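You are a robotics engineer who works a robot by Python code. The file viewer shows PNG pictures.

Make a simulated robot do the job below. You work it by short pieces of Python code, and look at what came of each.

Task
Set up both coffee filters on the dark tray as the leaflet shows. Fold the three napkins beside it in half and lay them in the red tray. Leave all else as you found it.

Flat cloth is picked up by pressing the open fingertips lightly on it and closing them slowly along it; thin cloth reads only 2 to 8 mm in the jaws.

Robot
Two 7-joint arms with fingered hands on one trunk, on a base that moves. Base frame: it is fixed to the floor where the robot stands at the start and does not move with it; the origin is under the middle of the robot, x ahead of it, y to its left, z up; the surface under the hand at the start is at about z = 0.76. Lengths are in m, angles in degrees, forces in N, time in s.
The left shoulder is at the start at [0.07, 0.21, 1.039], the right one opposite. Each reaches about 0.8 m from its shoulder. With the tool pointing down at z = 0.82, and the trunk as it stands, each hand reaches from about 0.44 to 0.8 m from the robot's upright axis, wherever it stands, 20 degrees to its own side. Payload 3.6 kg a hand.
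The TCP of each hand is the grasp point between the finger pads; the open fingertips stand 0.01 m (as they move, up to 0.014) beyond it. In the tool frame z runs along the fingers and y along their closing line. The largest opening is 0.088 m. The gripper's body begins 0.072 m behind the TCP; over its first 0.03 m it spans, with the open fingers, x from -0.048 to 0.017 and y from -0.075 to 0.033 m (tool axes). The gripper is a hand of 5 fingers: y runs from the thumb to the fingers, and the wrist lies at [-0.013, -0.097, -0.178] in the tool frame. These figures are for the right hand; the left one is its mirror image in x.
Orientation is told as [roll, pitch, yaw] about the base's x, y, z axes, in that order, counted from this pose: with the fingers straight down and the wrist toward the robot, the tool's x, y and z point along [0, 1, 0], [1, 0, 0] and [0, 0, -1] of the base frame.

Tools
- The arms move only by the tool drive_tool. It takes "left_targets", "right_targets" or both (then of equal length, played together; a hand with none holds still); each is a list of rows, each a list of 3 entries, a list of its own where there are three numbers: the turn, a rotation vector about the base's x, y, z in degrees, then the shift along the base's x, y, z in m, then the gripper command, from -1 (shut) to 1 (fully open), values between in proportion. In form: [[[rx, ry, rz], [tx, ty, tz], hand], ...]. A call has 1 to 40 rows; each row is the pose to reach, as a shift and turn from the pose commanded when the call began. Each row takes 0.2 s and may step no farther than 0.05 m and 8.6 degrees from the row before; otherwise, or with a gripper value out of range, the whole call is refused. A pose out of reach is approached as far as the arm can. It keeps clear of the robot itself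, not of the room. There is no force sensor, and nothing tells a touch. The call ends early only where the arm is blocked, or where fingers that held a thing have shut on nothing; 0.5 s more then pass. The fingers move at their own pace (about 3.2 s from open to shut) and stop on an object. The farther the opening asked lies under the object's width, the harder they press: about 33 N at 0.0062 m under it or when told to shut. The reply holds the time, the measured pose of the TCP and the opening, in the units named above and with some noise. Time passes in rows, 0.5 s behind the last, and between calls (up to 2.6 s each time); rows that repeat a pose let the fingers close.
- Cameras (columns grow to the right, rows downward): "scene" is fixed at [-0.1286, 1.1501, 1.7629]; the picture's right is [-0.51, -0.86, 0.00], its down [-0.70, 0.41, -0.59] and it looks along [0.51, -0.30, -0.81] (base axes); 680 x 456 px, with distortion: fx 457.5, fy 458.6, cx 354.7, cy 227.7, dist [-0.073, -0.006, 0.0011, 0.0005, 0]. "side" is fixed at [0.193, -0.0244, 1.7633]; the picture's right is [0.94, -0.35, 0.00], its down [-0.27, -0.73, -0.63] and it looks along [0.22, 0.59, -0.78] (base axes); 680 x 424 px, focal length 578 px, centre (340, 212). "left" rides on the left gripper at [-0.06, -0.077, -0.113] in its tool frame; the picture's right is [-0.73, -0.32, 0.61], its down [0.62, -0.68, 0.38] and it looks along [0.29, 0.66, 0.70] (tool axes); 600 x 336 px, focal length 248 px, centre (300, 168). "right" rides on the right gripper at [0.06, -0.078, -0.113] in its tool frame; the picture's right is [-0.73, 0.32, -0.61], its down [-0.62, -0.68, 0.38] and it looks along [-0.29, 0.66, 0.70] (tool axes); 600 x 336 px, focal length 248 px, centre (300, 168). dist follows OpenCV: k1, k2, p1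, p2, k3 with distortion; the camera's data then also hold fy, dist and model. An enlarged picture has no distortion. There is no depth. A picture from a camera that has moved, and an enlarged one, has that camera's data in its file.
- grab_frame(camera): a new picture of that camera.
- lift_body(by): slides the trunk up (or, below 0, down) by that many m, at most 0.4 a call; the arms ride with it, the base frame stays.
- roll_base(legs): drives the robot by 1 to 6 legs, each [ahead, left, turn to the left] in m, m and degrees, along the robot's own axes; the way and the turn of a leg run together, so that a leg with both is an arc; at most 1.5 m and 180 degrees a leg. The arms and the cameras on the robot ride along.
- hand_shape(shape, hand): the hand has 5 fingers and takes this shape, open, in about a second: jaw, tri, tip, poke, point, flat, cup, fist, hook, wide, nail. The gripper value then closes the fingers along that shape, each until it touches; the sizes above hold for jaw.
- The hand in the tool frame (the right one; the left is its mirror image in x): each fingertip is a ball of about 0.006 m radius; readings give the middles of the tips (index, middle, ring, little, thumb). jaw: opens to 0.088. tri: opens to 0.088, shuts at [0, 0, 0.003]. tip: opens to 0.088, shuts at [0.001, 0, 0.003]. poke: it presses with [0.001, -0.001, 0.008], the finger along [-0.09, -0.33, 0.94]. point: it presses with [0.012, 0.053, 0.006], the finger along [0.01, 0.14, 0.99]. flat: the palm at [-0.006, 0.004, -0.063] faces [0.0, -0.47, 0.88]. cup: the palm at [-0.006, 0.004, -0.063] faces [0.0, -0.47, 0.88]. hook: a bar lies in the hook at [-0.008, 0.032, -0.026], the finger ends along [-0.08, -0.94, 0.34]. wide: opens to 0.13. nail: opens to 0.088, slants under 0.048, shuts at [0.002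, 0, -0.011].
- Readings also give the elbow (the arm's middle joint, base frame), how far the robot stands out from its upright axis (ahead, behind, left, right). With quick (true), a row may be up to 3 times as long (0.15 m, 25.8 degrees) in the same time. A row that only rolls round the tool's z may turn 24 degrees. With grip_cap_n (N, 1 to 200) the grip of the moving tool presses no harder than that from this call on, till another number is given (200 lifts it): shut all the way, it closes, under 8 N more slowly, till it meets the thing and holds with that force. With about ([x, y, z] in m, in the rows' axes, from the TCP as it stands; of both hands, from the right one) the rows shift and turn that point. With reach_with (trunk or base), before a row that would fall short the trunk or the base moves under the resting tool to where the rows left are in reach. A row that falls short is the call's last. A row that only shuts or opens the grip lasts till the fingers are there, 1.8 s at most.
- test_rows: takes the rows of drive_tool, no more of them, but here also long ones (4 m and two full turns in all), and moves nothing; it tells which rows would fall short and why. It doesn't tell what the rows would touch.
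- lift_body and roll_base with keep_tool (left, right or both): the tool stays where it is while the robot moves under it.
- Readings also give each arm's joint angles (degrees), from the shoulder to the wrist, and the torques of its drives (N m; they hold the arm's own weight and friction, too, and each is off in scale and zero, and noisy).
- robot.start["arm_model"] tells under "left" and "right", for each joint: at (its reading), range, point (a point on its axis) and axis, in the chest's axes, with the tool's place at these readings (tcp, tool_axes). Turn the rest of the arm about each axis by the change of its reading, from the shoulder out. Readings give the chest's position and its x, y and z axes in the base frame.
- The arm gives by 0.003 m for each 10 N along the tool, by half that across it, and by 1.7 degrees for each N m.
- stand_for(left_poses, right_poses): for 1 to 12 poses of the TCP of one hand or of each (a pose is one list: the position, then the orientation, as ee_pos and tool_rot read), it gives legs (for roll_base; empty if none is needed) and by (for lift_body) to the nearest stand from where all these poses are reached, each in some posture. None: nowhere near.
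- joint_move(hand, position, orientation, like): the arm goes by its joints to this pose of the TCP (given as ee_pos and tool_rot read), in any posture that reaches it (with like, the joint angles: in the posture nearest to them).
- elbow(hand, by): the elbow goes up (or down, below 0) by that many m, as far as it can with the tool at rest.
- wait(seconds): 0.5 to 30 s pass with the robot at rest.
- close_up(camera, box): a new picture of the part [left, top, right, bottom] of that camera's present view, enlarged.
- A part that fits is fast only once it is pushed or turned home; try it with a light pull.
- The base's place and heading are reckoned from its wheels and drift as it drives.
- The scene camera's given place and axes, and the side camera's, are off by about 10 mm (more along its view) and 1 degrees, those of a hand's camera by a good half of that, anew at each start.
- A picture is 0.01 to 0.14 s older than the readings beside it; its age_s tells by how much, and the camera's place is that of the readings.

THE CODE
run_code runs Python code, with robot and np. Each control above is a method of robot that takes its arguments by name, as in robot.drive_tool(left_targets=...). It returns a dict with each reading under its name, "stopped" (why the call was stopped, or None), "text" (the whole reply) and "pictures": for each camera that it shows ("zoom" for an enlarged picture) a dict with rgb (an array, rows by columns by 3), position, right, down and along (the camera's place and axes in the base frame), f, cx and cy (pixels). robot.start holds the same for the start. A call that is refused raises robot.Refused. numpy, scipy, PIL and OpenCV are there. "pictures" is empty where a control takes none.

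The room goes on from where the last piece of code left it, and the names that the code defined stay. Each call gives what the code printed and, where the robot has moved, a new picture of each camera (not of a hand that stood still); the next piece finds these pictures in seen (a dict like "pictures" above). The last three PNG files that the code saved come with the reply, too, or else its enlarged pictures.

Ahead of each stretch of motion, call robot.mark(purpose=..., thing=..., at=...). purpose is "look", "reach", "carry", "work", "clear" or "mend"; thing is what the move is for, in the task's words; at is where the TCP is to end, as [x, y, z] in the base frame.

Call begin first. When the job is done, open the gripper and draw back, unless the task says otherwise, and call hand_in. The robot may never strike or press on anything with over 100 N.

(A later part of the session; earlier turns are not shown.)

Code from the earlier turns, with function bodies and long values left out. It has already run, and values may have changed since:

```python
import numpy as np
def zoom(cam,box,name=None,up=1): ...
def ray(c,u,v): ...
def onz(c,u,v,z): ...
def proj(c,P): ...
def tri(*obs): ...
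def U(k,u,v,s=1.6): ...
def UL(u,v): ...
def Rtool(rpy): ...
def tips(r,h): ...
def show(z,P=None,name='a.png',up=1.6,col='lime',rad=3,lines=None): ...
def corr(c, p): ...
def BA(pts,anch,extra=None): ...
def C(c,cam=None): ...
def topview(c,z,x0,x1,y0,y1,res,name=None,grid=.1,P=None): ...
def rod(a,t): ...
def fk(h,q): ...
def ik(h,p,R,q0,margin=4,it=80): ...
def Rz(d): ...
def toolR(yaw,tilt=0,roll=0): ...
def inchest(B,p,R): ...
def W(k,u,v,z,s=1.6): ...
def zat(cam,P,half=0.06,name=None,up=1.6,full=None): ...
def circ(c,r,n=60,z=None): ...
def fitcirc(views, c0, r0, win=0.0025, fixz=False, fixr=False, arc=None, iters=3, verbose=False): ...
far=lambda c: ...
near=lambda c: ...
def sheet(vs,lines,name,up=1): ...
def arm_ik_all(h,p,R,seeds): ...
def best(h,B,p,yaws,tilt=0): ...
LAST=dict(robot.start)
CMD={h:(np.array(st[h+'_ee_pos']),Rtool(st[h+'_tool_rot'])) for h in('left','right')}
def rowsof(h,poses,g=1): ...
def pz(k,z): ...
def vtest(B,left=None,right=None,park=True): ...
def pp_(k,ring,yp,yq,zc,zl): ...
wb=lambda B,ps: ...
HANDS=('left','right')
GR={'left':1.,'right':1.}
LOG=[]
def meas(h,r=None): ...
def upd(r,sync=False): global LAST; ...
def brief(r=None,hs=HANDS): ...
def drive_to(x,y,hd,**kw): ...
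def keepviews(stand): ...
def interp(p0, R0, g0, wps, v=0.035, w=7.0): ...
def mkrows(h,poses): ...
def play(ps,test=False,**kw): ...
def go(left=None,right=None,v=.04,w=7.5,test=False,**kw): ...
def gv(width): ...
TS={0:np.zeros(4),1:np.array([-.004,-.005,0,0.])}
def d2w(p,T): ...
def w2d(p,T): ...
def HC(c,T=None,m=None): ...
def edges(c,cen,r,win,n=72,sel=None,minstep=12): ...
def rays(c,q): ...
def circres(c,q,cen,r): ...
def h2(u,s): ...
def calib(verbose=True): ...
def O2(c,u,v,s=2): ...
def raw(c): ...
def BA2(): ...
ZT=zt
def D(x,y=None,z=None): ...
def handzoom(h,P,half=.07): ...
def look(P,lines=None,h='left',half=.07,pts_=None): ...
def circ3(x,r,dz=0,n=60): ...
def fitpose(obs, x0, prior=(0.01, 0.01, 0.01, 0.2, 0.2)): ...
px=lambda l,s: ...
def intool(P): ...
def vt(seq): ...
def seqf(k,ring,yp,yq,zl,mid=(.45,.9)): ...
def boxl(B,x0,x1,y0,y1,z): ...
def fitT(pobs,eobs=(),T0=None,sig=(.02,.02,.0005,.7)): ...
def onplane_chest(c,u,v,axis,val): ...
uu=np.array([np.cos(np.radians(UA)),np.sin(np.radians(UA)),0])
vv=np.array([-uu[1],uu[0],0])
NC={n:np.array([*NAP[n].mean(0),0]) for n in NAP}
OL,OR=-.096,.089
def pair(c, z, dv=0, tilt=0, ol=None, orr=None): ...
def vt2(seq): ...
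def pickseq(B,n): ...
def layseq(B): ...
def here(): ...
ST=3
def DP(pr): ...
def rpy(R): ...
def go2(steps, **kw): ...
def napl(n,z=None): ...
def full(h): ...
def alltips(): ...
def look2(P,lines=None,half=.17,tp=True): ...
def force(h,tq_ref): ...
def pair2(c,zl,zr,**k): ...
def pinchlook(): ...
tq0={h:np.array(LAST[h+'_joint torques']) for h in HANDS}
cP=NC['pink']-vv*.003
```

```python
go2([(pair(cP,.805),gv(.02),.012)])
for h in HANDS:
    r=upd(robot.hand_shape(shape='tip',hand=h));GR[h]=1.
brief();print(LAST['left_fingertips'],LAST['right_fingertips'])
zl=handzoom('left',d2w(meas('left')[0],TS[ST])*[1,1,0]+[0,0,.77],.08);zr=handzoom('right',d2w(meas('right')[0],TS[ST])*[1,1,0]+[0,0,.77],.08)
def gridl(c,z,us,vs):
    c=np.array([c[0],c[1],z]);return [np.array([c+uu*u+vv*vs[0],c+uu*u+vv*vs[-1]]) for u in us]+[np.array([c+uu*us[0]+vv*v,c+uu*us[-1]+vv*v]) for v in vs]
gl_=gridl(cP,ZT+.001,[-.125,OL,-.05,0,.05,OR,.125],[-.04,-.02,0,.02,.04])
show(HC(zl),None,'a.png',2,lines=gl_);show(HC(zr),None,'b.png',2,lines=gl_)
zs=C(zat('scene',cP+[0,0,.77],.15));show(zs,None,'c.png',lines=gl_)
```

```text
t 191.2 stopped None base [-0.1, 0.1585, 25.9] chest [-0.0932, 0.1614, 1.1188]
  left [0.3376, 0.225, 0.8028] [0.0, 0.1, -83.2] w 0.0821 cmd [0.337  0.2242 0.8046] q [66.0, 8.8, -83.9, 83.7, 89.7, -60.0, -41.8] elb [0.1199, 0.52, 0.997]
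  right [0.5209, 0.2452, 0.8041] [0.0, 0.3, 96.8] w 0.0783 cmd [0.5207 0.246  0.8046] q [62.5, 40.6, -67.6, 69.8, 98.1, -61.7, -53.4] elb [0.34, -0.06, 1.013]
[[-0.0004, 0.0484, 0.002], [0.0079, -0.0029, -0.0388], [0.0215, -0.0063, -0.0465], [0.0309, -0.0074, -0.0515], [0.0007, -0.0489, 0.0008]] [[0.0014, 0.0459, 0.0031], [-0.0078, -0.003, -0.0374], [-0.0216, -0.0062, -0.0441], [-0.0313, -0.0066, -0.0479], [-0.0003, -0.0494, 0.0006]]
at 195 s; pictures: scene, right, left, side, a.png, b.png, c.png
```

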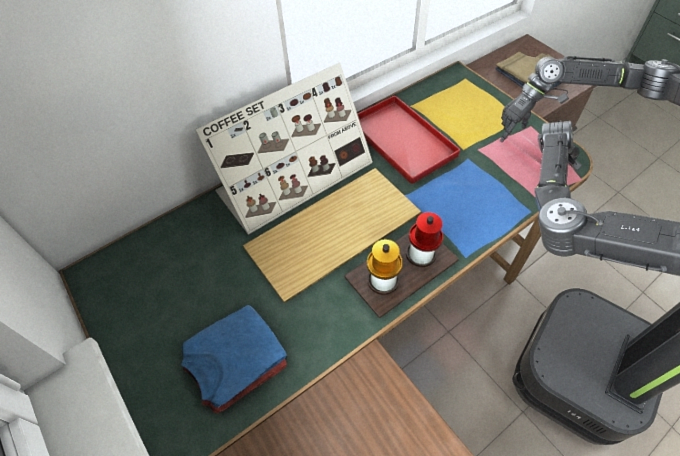

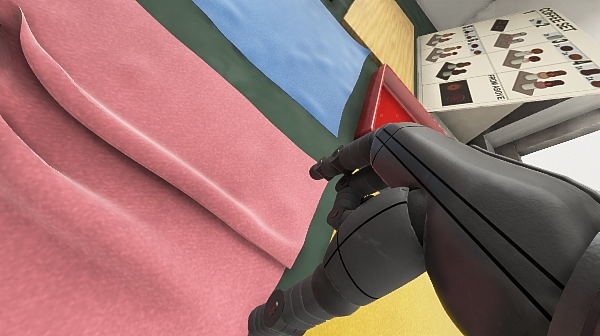

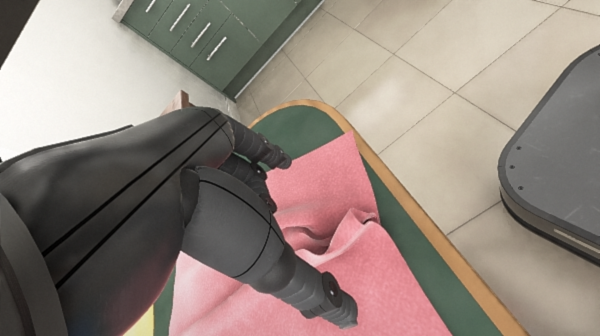

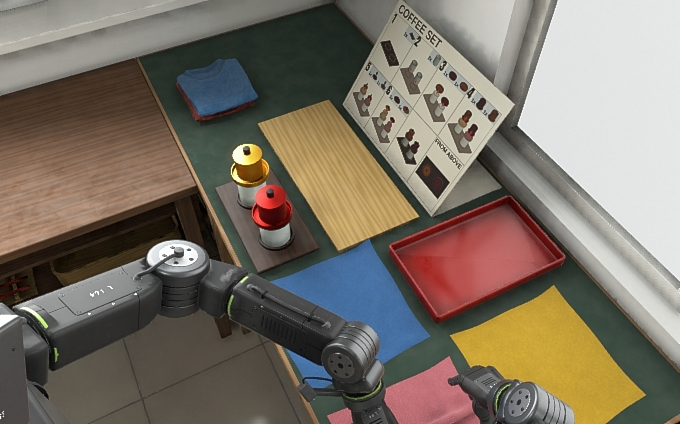

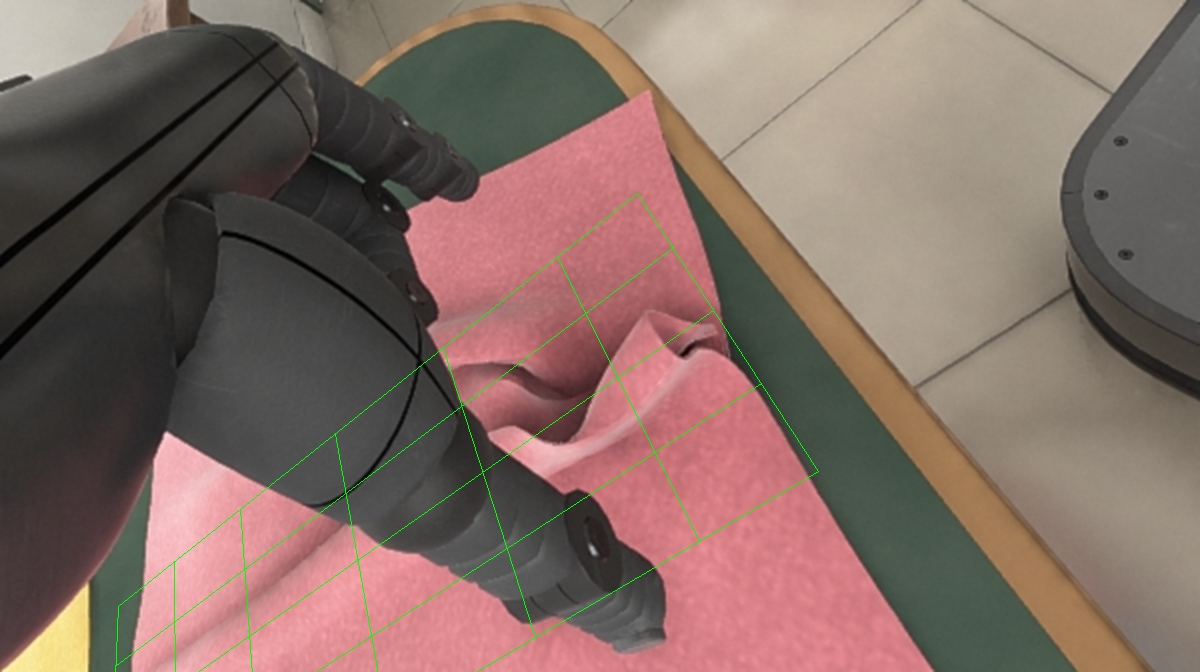

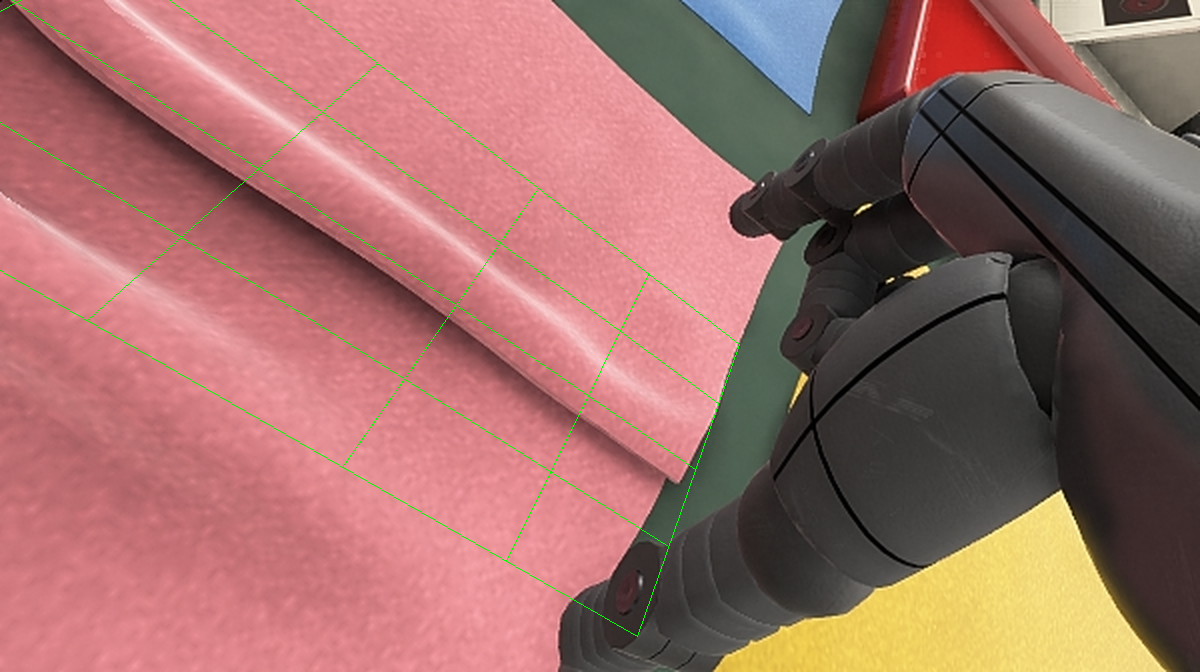

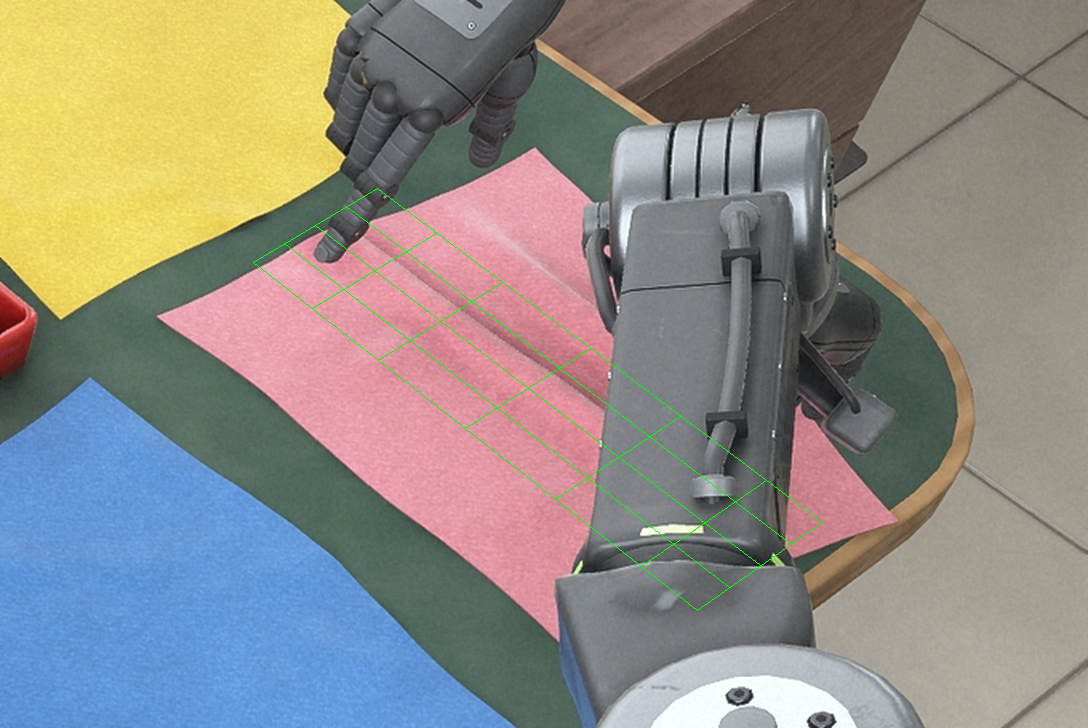

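```python
import inspect
brief()
```

```text
t 191.2 stopped None base [-0.1, 0.1585, 25.9] chest [-0.0932, 0.1614, 1.1188]
  left [0.3376, 0.225, 0.8028] [0.0, 0.1, -83.2] w 0.0821 cmd [0.337  0.2242 0.8046] q [66.0, 8.8, -83.9, 83.7, 89.7, -60.0, -41.8] elb [0.1199, 0.52, 0.997]
  right [0.5209, 0.2452, 0.8041] [0.0, 0.3, 96.8] w 0.0783 cmd [0.5207 0.246  0.8046] q [62.5, 40.6, -67.6, 69.8, 98.1, -61.7, -53.4] elb [0.34, -0.06, 1.013]
at 195 s; pictures: none, as the robot has not moved
```

```python
a,b,l,r=look2(np.r_[NC['pink'][:2],ZT],lines=None,half=.17)
print(NC,cP,OL,OR, LAST['text'][:1500])
print(alltips())
```

```text
{'blue': array([0.3921, 0.4993, 0.    ]), 'pink': array([0.427 , 0.2322, 0.    ]), 'yellow': array([0.6998, 0.2669, 0.    ])} [0.4273 0.2292 0.    ] -0.096 0.089 t: 191.2
left_ee_pos: [0.3376, 0.225, 0.8028]
left_tool_rot: [0.0, 0.1, -83.2]
left_gripper_width: 0.0821
left_shape: tip
left_fingertips: [[-0.0004, 0.0484, 0.002], [0.0079, -0.0029, -0.0388], [0.0215, -0.0063, -0.0465], [0.0309, -0.0074, -0.0515], [0.0007, -0.0489, 0.0008]]
left_joint angles: [66.0, 8.8, -83.9, 83.7, 89.7, -60.0, -41.8]
left_joint torques: [14.26, -1.13, 5.85, 2.45, 0.29, 0.44, -0.05]
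left_elbow: [0.1199, 0.52, 0.997]
right_ee_pos: [0.5209, 0.2452, 0.8041]
right_tool_rot: [0.0, 0.3, 96.8]
right_gripper_width: 0.0783
right_shape: tip
right_fingertips: [[0.0014, 0.0459, 0.0031], [-0.0078, -0.003, -0.0374], [-0.0216, -0.0062, -0.0441], [-0.0313, -0.0066, -0.0479], [-0.0003, -0.0494, 0.0006]]
right_joint angles: [62.5, 40.6, -67.6, 69.8, 98.1, -61.7, -53.4]
right_joint torques: [15.66, 0.92, 7.3, -0.18, 0.36, 0.01, 0.1]
right_elbow: [0.34, -0.06, 1.013]
trunk travel left (down, up): [-0.655, 0.285]
robot x, y, heading: [-0.1, 0.1585, 25.9]
stands out: [0.65, 0.27, 0.29, 0.46]
chest position: [-0.0932, 0.1614, 1.1188]
chest axes: [[0.8999, 0.4361, -0.0033], [-0.436, 0.8999, 0.0011], [0.0035, 0.0005, 1.0]]
[[0.3373 0.1716 0.8011]
 [0.34   0.2234 0.842 ]
 [0.3532 0.2283 0.8497]
 [0.3624 0.2304 0.8547]
 [0.328  0.2685 0.8025]
 [0.5097 0.2834 0.8011]
 [0.5241 0.2359 0.8419]
 [0.5381 0.2343 0.8486]
 [0.5478 0.2349 0.8524]
 [0.5216 0.1888 0.8041]]
at 198 s; pictures: a.png, b.png, c.png
```

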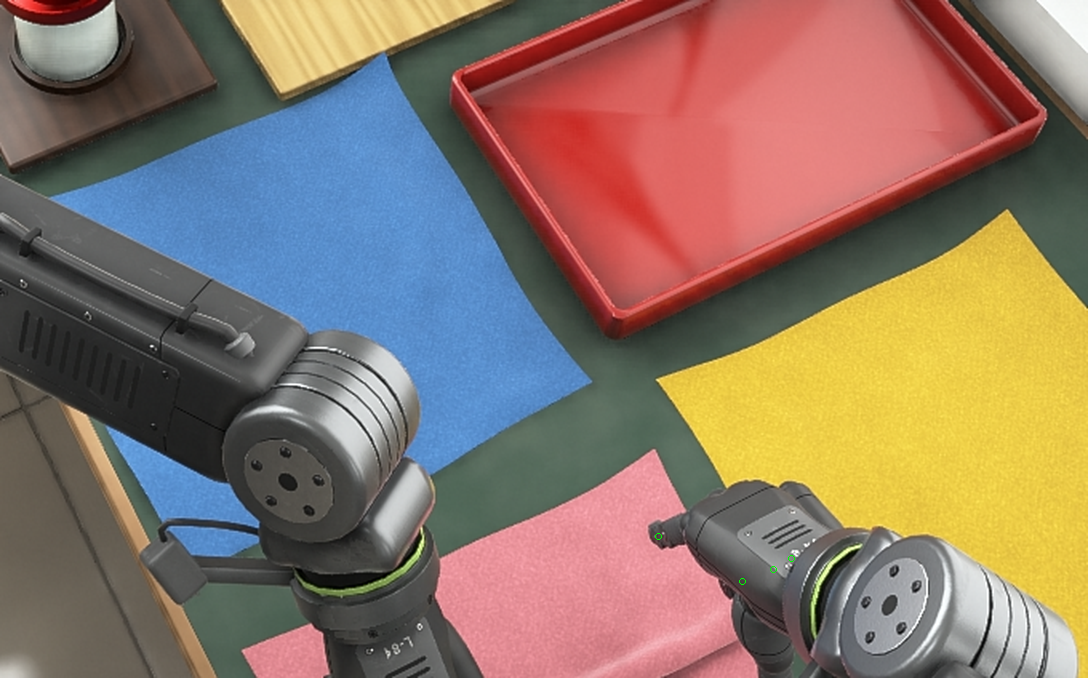

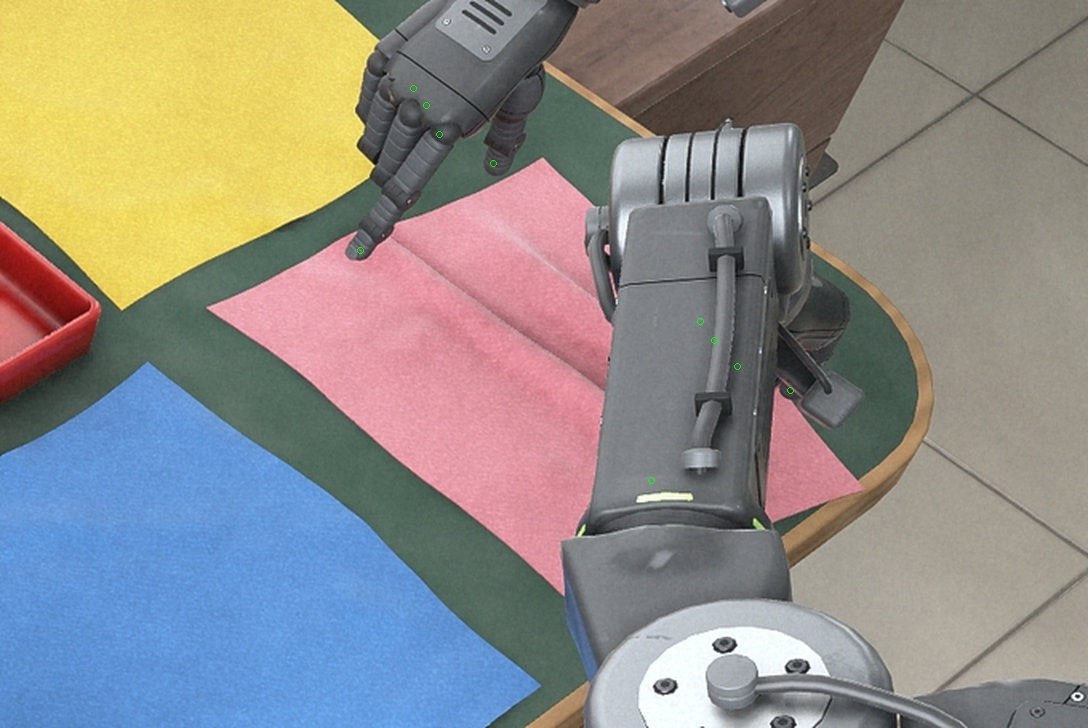

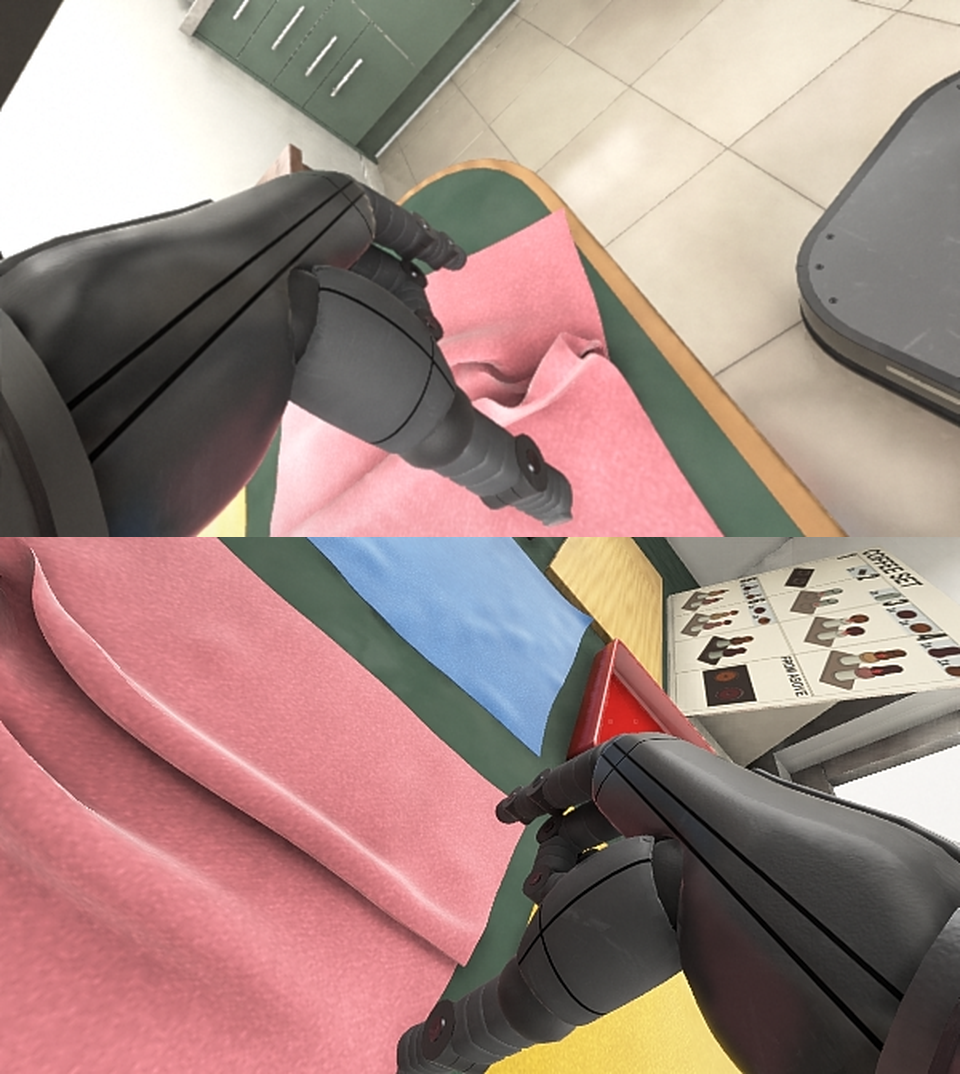

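```python
for r in LOG[-32:]:
    if 'left_fingertips' not in r: continue
    s=''
    for h in HANDS:
        T=np.array(r[h+'_fingertips'])
        s+=' | %s %s z%.4f w%.4f idx(%.4f,%.4f,%.4f) th(%.4f,%.4f,%.4f)'%(h[0],r.get(h+'_shape'),r[h+'_ee_pos'][2],r[h+'_gripper_width'],*T[0],*T[4])
    print(r['t'],s, 'STOP' if r.get('stopped') else '')
```

```text
100.3  | l tri z0.8273 w0.0321 idx(-0.0082,0.0221,0.0030) th(-0.0004,-0.0236,0.0029) | r jaw z0.9805 w0.0878 idx(0.0056,0.0479,0.0024) th(0.0001,-0.0498,0.0010) 
103.1  | l tri z0.8024 w0.0048 idx(-0.0068,0.0080,0.0033) th(-0.0009,-0.0102,0.0025) | r jaw z0.9805 w0.0878 idx(0.0056,0.0479,0.0024) th(0.0001,-0.0498,0.0010) 
108.7  | l tri z0.9546 w0.0057 idx(-0.0074,0.0074,0.0028) th(0.0004,-0.0099,0.0031) | r jaw z0.9802 w0.0878 idx(0.0056,0.0479,0.0024) th(0.0001,-0.0498,0.0010) 
110.9  | l tri z0.9044 w0.0071 idx(-0.0085,0.0080,0.0027) th(0.0002,-0.0091,0.0026) | r jaw z0.9802 w0.0878 idx(0.0056,0.0479,0.0024) th(0.0001,-0.0498,0.0010) 
113.3  | l tri z0.9554 w0.0204 idx(-0.0075,0.0162,0.0029) th(0.0000,-0.0161,0.0033) | r jaw z0.9801 w0.0878 idx(0.0056,0.0479,0.0024) th(0.0001,-0.0498,0.0010) 
118.5  | l tri z0.8125 w0.0342 idx(-0.0069,0.0233,0.0030) th(-0.0002,-0.0234,0.0018) | r jaw z0.9805 w0.0878 idx(0.0056,0.0479,0.0024) th(0.0001,-0.0498,0.0010) 
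121.8  | l tri z0.7835 w0.0084 idx(-0.0071,0.0086,0.0034) th(0.0003,-0.0114,0.0022) | r jaw z0.9804 w0.0878 idx(0.0056,0.0479,0.0024) th(0.0001,-0.0498,0.0010) 
128.3  | l tri z0.9362 w0.0090 idx(-0.0071,0.0086,0.0034) th(0.0002,-0.0099,0.0019) | r jaw z0.9803 w0.0878 idx(0.0056,0.0479,0.0024) th(0.0001,-0.0498,0.0010) 
129.4  | l tri z0.9207 w0.0090 idx(-0.0071,0.0086,0.0034) th(-0.0002,-0.0107,0.0018) | r jaw z0.9804 w0.0878 idx(0.0056,0.0479,0.0024) th(0.0001,-0.0498,0.0010) 
131.9  | l tri z0.9593 w0.0342 idx(-0.0077,0.0220,0.0035) th(0.0001,-0.0227,0.0023) | r jaw z0.9803 w0.0878 idx(0.0056,0.0479,0.0024) th(0.0001,-0.0498,0.0010) 
134.4  | l tri z0.8209 w0.0342 idx(-0.0077,0.0220,0.0035) th(0.0001,-0.0227,0.0023) | r jaw z0.9804 w0.0878 idx(0.0056,0.0479,0.0024) th(0.0001,-0.0498,0.0010) 
137.5  | l tri z0.7943 w0.0090 idx(-0.0064,0.0077,0.0033) th(-0.0004,-0.0121,0.0019) | r jaw z0.9804 w0.0878 idx(0.0056,0.0479,0.0024) th(0.0001,-0.0498,0.0010) 
141.7  | l tri z0.9361 w0.0078 idx(-0.0064,0.0077,0.0033) th(-0.0004,-0.0121,0.0019) | r jaw z0.9801 w0.0878 idx(0.0056,0.0479,0.0024) th(0.0001,-0.0498,0.0010) 
142.7  | l tri z0.9221 w0.0078 idx(-0.0064,0.0077,0.0033) th(-0.0004,-0.0121,0.0019) | r jaw z0.9802 w0.0878 idx(0.0056,0.0479,0.0024) th(0.0001,-0.0498,0.0010) 
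145.9  | l tri z0.9791 w0.0481 idx(-0.0080,0.0302,0.0027) th(0.0000,-0.0308,0.0023) | r jaw z0.9802 w0.0878 idx(0.0056,0.0479,0.0024) th(0.0001,-0.0498,0.0010) 
149.0  | l tri z0.9788 w0.0481 idx(-0.0080,0.0302,0.0027) th(0.0000,-0.0308,0.0023) | r jaw z0.9802 w0.0878 idx(0.0056,0.0479,0.0024) th(0.0001,-0.0498,0.0010) 
152.7  | l tri z0.9793 w0.0481 idx(-0.0080,0.0302,0.0027) th(0.0000,-0.0308,0.0023) | r jaw z0.8893 w0.0878 idx(0.0056,0.0479,0.0024) th(0.0001,-0.0498,0.0010) 
153.6  | l jaw z0.9792 w0.0857 idx(-0.0051,0.0481,0.0022) th(0.0003,-0.0499,0.0016) | r jaw z0.8893 w0.0878 idx(0.0056,0.0479,0.0024) th(0.0001,-0.0498,0.0010) 
157.0  | l jaw z0.7848 w0.0504 idx(-0.0061,0.0314,0.0033) th(-0.0003,-0.0322,0.0032) | r jaw z0.7847 w0.0500 idx(0.0048,0.0297,0.0049) th(0.0001,-0.0319,0.0025) 
157.9  | l jaw z0.7704 w0.0504 idx(-0.0061,0.0314,0.0033) th(-0.0003,-0.0322,0.0032) | r jaw z0.7708 w0.0500 idx(0.0048,0.0297,0.0049) th(0.0001,-0.0319,0.0025) 
159.4  | l jaw z0.7696 w0.0409 idx(-0.0053,0.0280,0.0029) th(0.0004,-0.0273,0.0020) | r jaw z0.7705 w0.0426 idx(0.0047,0.0289,0.0035) th(-0.0005,-0.0288,0.0023) STOP
160.8  | l jaw z0.7704 w0.0176 idx(-0.0052,0.0148,0.0033) th(0.0004,-0.0156,0.0028) | r jaw z0.7709 w0.0395 idx(0.0063,0.0247,0.0040) th(-0.0006,-0.0261,0.0020) 
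162.7  | l jaw z0.7705 w0.0000 idx(-0.0059,0.0049,0.0039) th(0.0035,0.0033,0.0026) | r jaw z0.7708 w0.0405 idx(0.0050,0.0257,0.0040) th(-0.0006,-0.0261,0.0020) 
169.4  | l jaw z0.7792 w0.0804 idx(-0.0048,0.0480,0.0023) th(0.0003,-0.0480,0.0021) | r jaw z0.7785 w0.0800 idx(0.0049,0.0459,0.0040) th(0.0004,-0.0476,0.0027) 
170.4  | l jaw z0.7697 w0.0804 idx(-0.0048,0.0480,0.0023) th(0.0003,-0.0480,0.0021) | r jaw z0.7700 w0.0798 idx(0.0051,0.0451,0.0039) th(0.0004,-0.0476,0.0027) 
172.3  | l jaw z0.7699 w0.0447 idx(-0.0059,0.0307,0.0028) th(-0.0003,-0.0277,0.0019) | r jaw z0.7710 w0.0458 idx(0.0059,0.0298,0.0029) th(0.0008,-0.0291,0.0022) STOP
174.2  | l jaw z0.7703 w0.0302 idx(-0.0052,0.0202,0.0036) th(-0.0007,-0.0197,0.0034) | r jaw z0.7713 w0.0279 idx(0.0052,0.0196,0.0044) th(-0.0009,-0.0179,0.0026) 
180.4  | l jaw z0.7674 w0.0000 idx(-0.0053,-0.0040,0.0004) th(-0.0002,0.0212,-0.0107) | r jaw z0.7703 w0.0000 idx(0.0061,0.0027,0.0029) th(-0.0005,0.0131,-0.0025) 
186.8  | l jaw z0.7836 w0.0000 idx(-0.0053,-0.0040,0.0004) th(0.0011,0.0211,-0.0100) | r jaw z0.7847 w0.0000 idx(0.0061,0.0019,0.0017) th(-0.0010,0.0106,-0.0016) 
188.8  | l jaw z0.8027 w0.0078 idx(-0.0058,0.0022,-0.0015) th(0.0009,0.0116,-0.0072) | r jaw z0.8039 w0.0185 idx(0.0087,0.0170,0.0035) th(-0.0037,-0.0172,0.0028) 
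190.1  | l tip z0.8028 w0.0779 idx(0.0001,0.0489,0.0017) th(-0.0002,-0.0490,0.0024) | r jaw z0.8041 w0.0193 idx(0.0051,0.0159,0.0032) th(0.0002,-0.0160,0.0032) 
191.2  | l tip z0.8028 w0.0821 idx(-0.0004,0.0484,0.0020) th(0.0007,-0.0489,0.0008) | r tip z0.8041 w0.0783 idx(0.0014,0.0459,0.0031) th(-0.0003,-0.0494,0.0006) 
at 198 s; pictures: none, as the robot has not moved
```

```python
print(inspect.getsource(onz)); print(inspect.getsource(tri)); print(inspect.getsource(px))
def uvw(P,c): 
    P=np.atleast_2d(P); d=P-np.r_[c[:2],0]; return np.round(np.c_[d@uu,d@vv,P[:,2]],4)
def oz(c,u,v,z=ZT+.001,up=1.6): return onz(c,(u+.5)/up-.5,(v+.5)/up-.5,z)
print('side NL',uvw(oz(a,243,650),cP),'FL',uvw(oz(a,655,450),cP))
print('scene FL',uvw(oz(b,207,307),cP),'FR',uvw(oz(b,543,158),cP),'NR',uvw(oz(b,863,491),cP))
print('left NR',uvw(oz(l,565,210),cP),'edge at pleat',uvw(oz(l,607,355),cP))
print('right crest end',uvw(oz(r,462,966-537,ZT+.005),cP),'crest mid',uvw(oz(r,290,842-537,ZT+.005),cP), uvw(oz(r,100,705-537,ZT+.005),cP))
```

```text
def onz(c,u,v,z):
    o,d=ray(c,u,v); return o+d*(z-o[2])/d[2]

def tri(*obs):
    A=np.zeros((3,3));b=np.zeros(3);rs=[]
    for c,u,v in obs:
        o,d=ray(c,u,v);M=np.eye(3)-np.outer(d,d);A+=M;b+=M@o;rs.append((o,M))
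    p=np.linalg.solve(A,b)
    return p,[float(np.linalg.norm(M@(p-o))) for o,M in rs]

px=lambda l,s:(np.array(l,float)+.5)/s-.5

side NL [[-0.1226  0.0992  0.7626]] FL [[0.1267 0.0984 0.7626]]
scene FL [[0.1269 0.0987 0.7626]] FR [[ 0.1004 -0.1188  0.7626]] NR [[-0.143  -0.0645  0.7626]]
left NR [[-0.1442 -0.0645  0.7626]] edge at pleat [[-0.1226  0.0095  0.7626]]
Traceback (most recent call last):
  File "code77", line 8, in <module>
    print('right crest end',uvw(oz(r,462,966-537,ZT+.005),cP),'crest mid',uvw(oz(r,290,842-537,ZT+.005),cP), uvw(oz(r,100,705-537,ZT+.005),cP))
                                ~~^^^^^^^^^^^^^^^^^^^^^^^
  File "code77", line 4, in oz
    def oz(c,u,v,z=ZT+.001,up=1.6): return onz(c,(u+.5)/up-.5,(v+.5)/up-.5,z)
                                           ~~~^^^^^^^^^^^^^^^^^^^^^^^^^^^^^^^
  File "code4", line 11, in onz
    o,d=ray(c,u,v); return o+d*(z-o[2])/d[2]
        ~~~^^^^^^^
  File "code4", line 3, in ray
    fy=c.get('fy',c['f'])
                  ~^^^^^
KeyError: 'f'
at 198 s; pictures: none, as the robot has not moved
```

```python
zl=HC(handzoom('left',np.r_[cP[:2],ZT]+uu*OL,.06));zr=HC(handzoom('right',np.r_[cP[:2],ZT]+uu*OR,.06))
show(zl,None,'a.png',2);show(zr,None,'b.png',2)
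show(zl,None,'c.png',2,lines=gridl(cP,ZT+.001,[-.125,-.11,-.096,-.08],[-.04,-.02,0,.02,.04]))
```

```text
at 202 s; pictures: a.png, b.png, c.png
```

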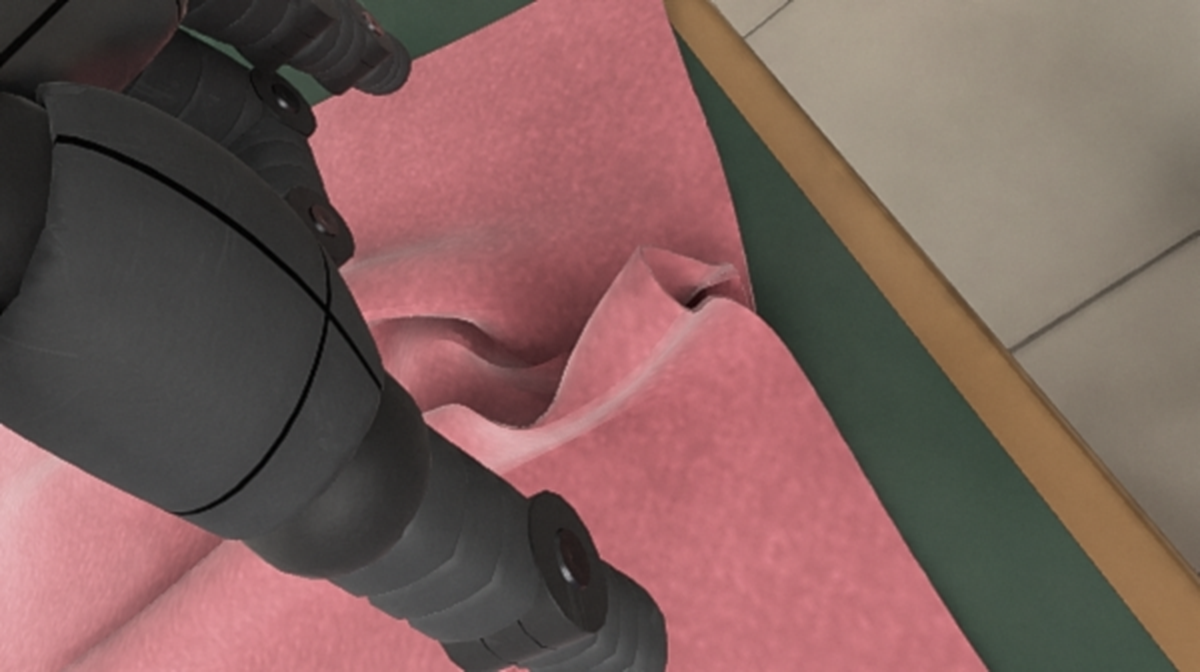

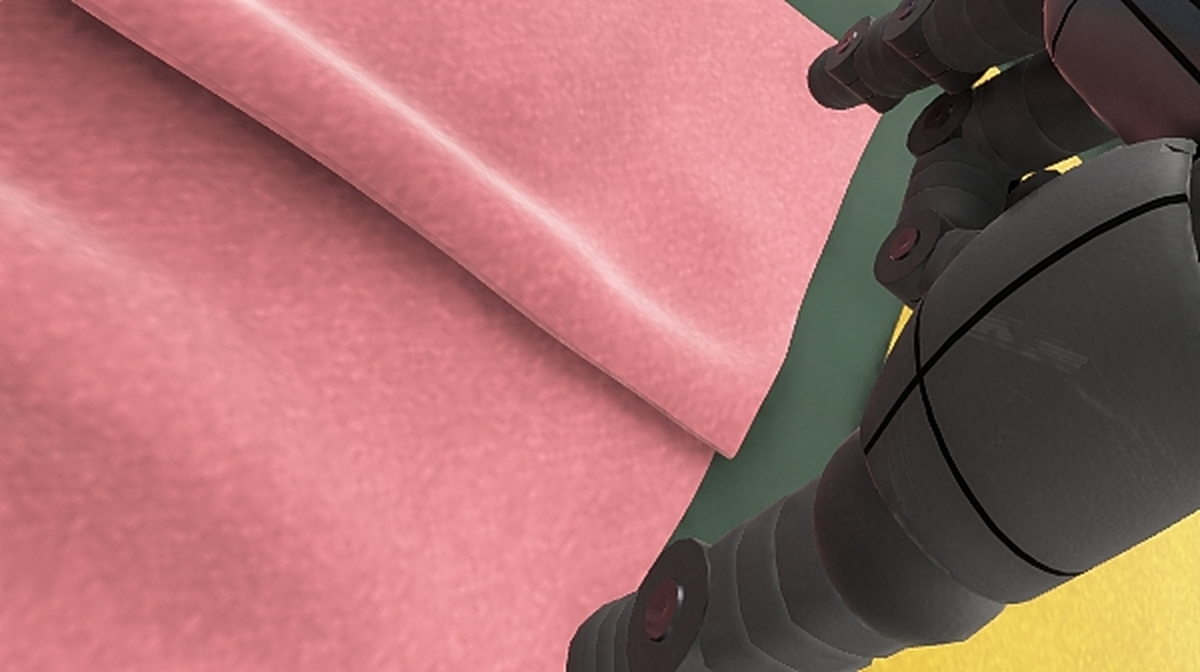

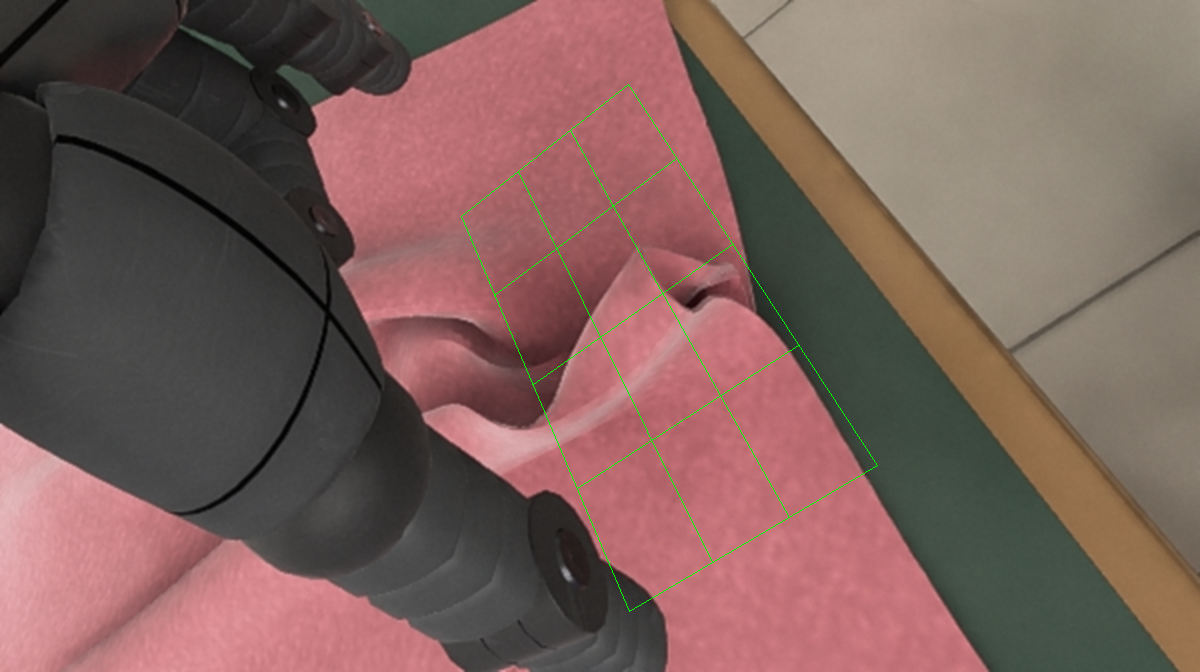

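```python
def pr3(c,zl,zr,vl=0,vr=0,**k): return (pair(c,zl,dv=vl,**k)[0],pair(c,zr,dv=vr,**k)[1])
def safe2(steps,**kw):
    try: return go2(steps,**kw)
    except RuntimeError as e:
        print('ERR',e)
def fing():
    for h in HANDS:
        T=np.array(LAST[h+'_fingertips']);print(h,'z',LAST[h+'_ee_pos'][2],'w',LAST[h+'_gripper_width'],'idx',T[0],'mid',T[1],'th',T[4],'F',np.round(force(h,tq0[h])[0],1))
robot.mark(purpose='reach',thing='pink napkin',at=D(cP+uu*OL+vv*.012,.772).tolist())
VL,VR=.011,-.008
go2([(pr3(cP,.782,.782,VL,VR),(gv(.042),gv(.05)),.004)])
tq0={h:np.array(LAST[h+'_joint torques']) for h in HANDS}
go2([(pr3(cP,.7722,.7696,VL,VR),(gv(.042),gv(.05)),.004)])
fing()
st=[(pr3(cP,.7722,.7696,VL,VR),(gv(wl),gv(wr)),.01) for wl,wr in zip(np.linspace(.042,.014,8)[1:],np.linspace(.05,.014,8)[1:])]
safe2(st);fing();pinchlook()
```

```text
left z 0.7702 w 0.0407 idx [0.0003 0.0272 0.0033] mid [ 0.0068 -0.0027 -0.039 ] th [ 0.0003 -0.0279  0.003 ] F [-0.   1.4  0.9]
right z 0.7703 w 0.0489 idx [0.0003 0.0308 0.0032] mid [-0.0079 -0.0027 -0.0388] th [-0.0005 -0.032   0.003 ] F [ 1.3 -0.7  3.2]
STOPPED stopped in row 2 (left hand): the held thing left the tool; the commanded pose is now the measured one t: 207.6
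left_ee_pos: [0.3361, 0.2359, 0.77]
left_tool_rot: [0.0, 0.1, -83.2]
left_gripper_width: 0.0336
left_shape: tip
left_fingertips: [[-0.0001, 0.022, 0.0032], [0.0069, -0.0028, -0.0404], [0.0205, -0.006, -0.0468], [0.031, -0.0077, -0.0514], [0.0009, -0.0249, 0.0014]]
left_joint angles: [62.8, 9.6, -84.6, 81.2, 88.9, -58.4, -46.0]
left_joint torques: [14.64, -0.56, 5.37, 2.76, 0.24, 0.47, 0.0]
left_elbow: [0.111, 0.521, 0.981]
right_ee_pos: [0.522, 0.2379, 0.7707]
right_tool_rot: [0.1, 0.2, 96.8]
right_gripper_width: 0.0487
right_shape: tip
right_fingertips: [[0.0001, 0.0322, 0.0029], [-0.0082, -0.0026, -0.0403], [-0.02, -0.0061, -0.047], [-0.03, -0.0067, -0.0522], [0.0005, -0.0314, 0.0026]]
right_joint angles: [59.2, 39.4, -66.9, 66.3, 98.3, -59.8, -57.7]
right_joint torques: [15.24, 1.13, 6.87, 0.28, 0.26, 0.07, 0.14]
right_elbow: [0.3349, -0.057, 0.999]
left joints allow a turn about the tool's z of: [50.0, -140.0]
right joints allow a turn about the tool's z of: [100.0, -30.0]
trunk travel left (down, up): [-0.655, 0.285]
robot x, y, heading: [-0.1, 0.1585, 25.9]
stands out: [0.65, 0.27, 0.29, 0.46]
chest position: [-0.0933, 0.1614, 1.1188]
chest axes: [[0.8999, 0.4361, -0.0033], [-0.4361, 0.8999, 0.001], [0.0034, 0.0005, 1.0]]
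stopped in row 2 (left hand): the held thing left the tool; the commanded pose is now the measured one
ERR stopped
left z 0.77 w 0.0336 idx [-0.0001  0.022   0.0032] mid [ 0.0069 -0.0028 -0.0404] th [ 0.0009 -0.0249  0.0014] F [ 0.4 -1.6 -1.6]
right z 0.7707 w 0.0487 idx [0.0001 0.0322 0.0029] mid [-0.0082 -0.0026 -0.0403] th [ 0.0005 -0.0314  0.0026] F [ 1.   0.1 -0.6]
at 209 s; pictures: scene, right, left, side, a.png, b.png, c.png
```

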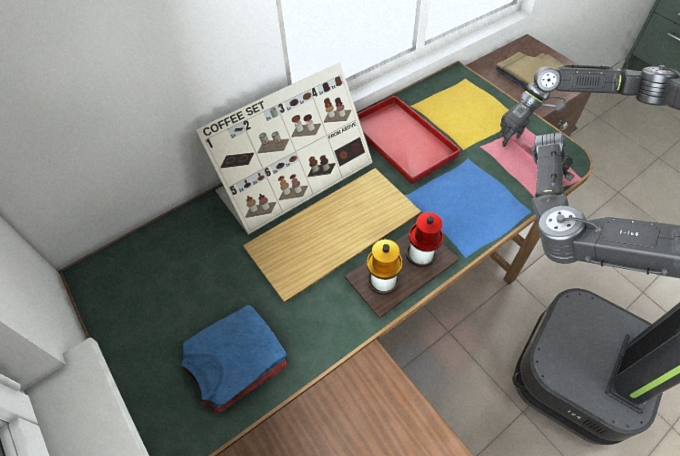

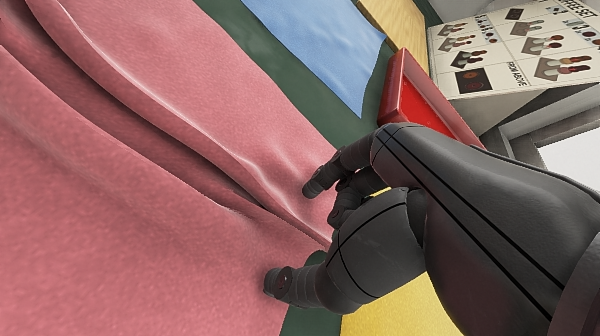

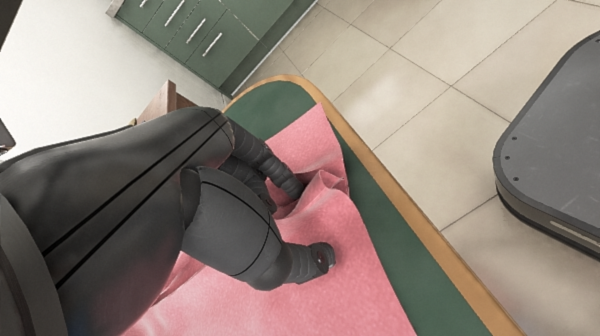

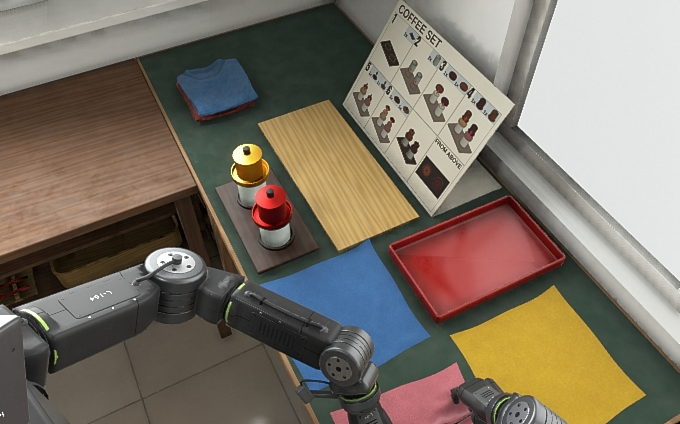

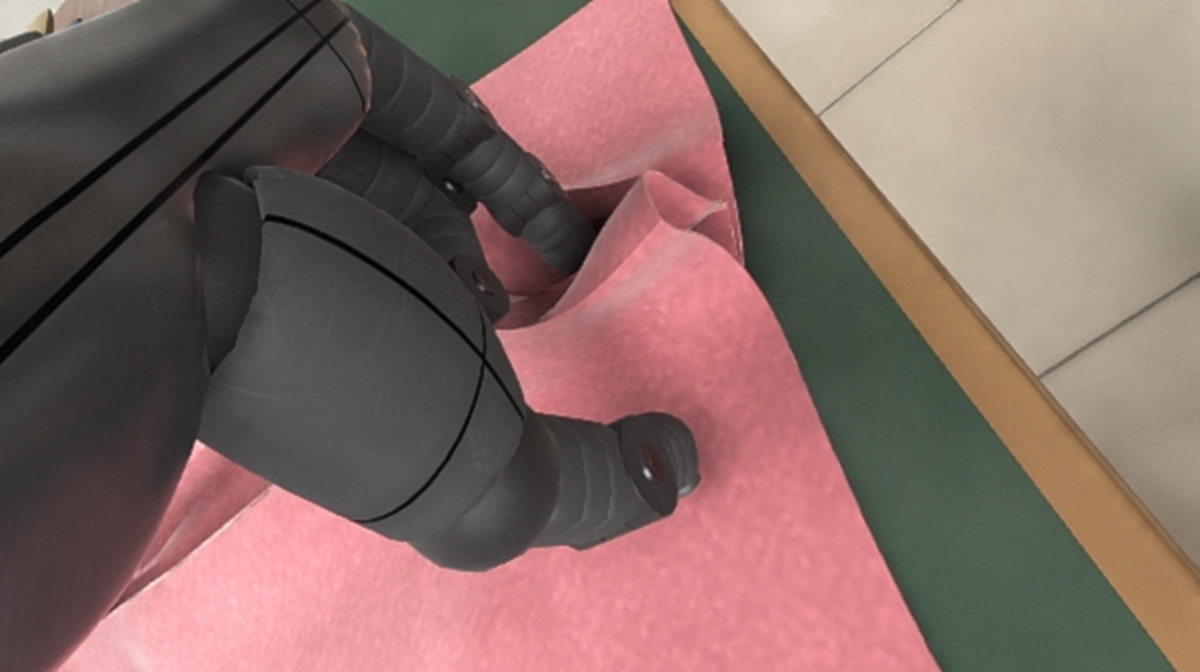

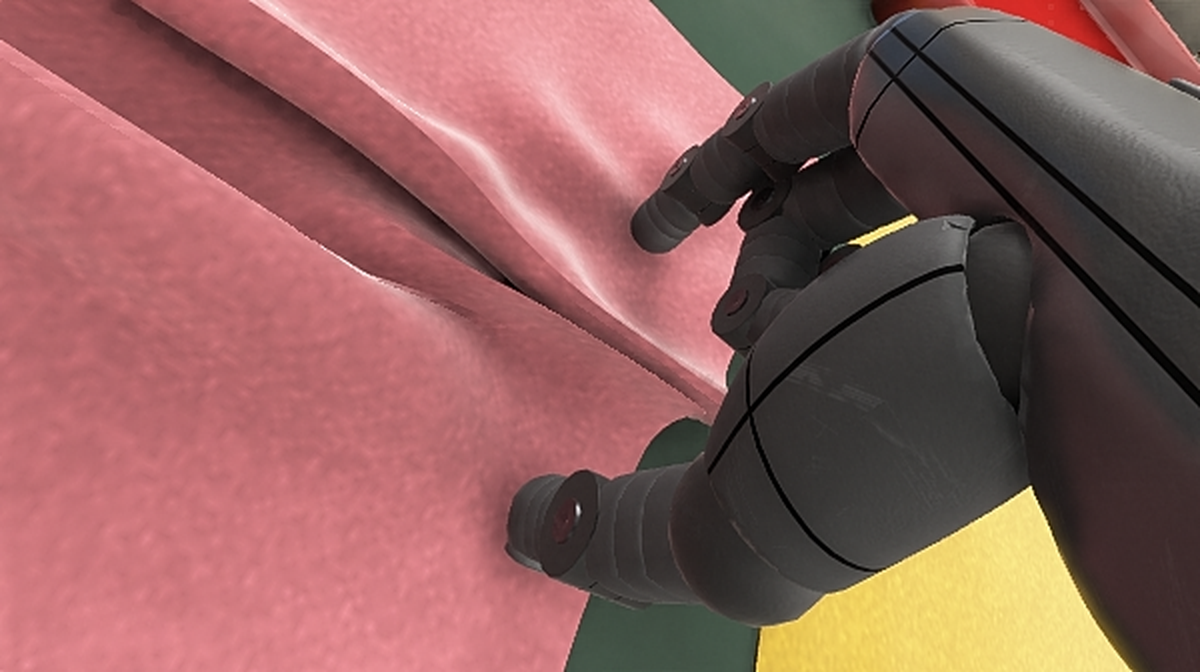

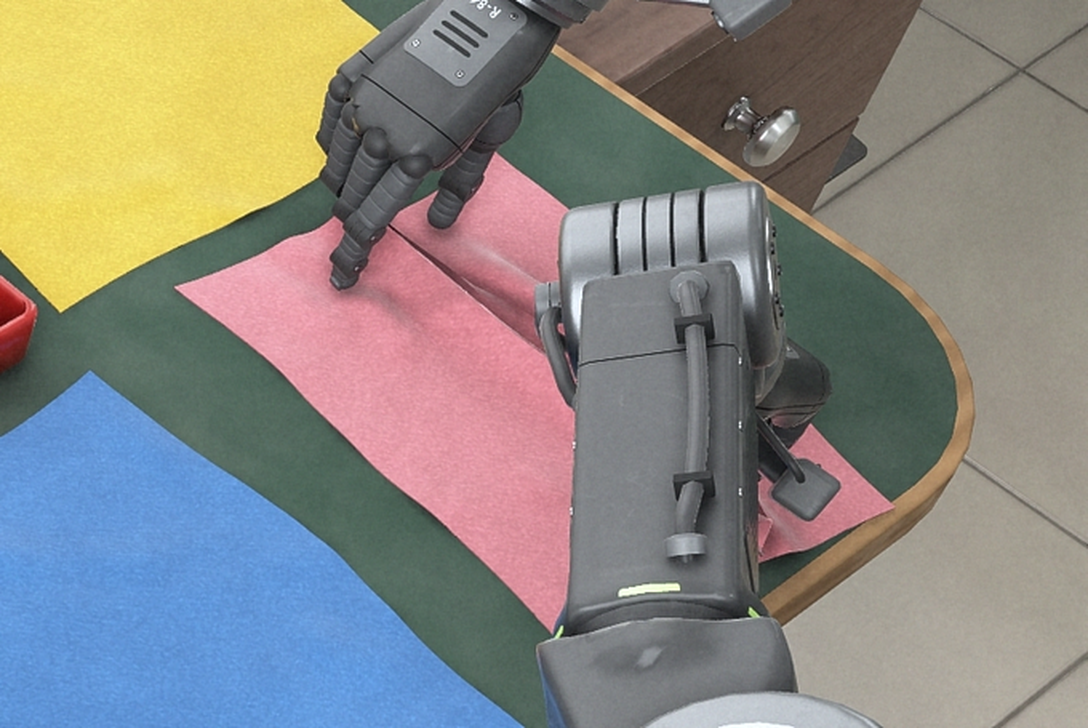

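```python
def grip2(wl,wr,n=1,dz=(0,0),**kw):
    g={'left':gv(wl) if wl is not None else GR['left'],'right':gv(wr) if wr is not None else GR['right']}
    d=dict(zip(HANDS,dz))
    r=robot.drive_tool(**{h+'_targets':[[[0,0,0],[0,0,d[h]],float(np.clip(g[h],-1,1))]]*n for h in HANDS},**kw);upd(r)
    for h in HANDS:
        GR[h]=float(np.clip(g[h],-1,1))
        CMD[h]=meas(h) if r['stopped'] else (CMD[h][0]+np.array([0,0,d[h]]),CMD[h][1])
    print('t',r['t'],'stopped',r['stopped']);fing()
robot.mark(purpose='work',thing='pink napkin',at=meas('left')[0].tolist())
grip2(.014,.014);pinchlook()
```

```text
t 213.8 stopped None
left z 0.7701 w 0.0099 idx [0.     0.0063 0.0031] mid [ 0.0071 -0.0027 -0.0407] th [ 0.0002 -0.0091  0.0015] F [ 0.4  0.1 -0.8]
right z 0.7707 w 0.0399 idx [0.0005 0.0256 0.0029] mid [-0.0068 -0.0034 -0.0392] th [-0.0005 -0.0271  0.0028] F [ 1.   0.2 -0.5]
at 214 s; pictures: scene, right, left, side, a.png, b.png, c.png
```

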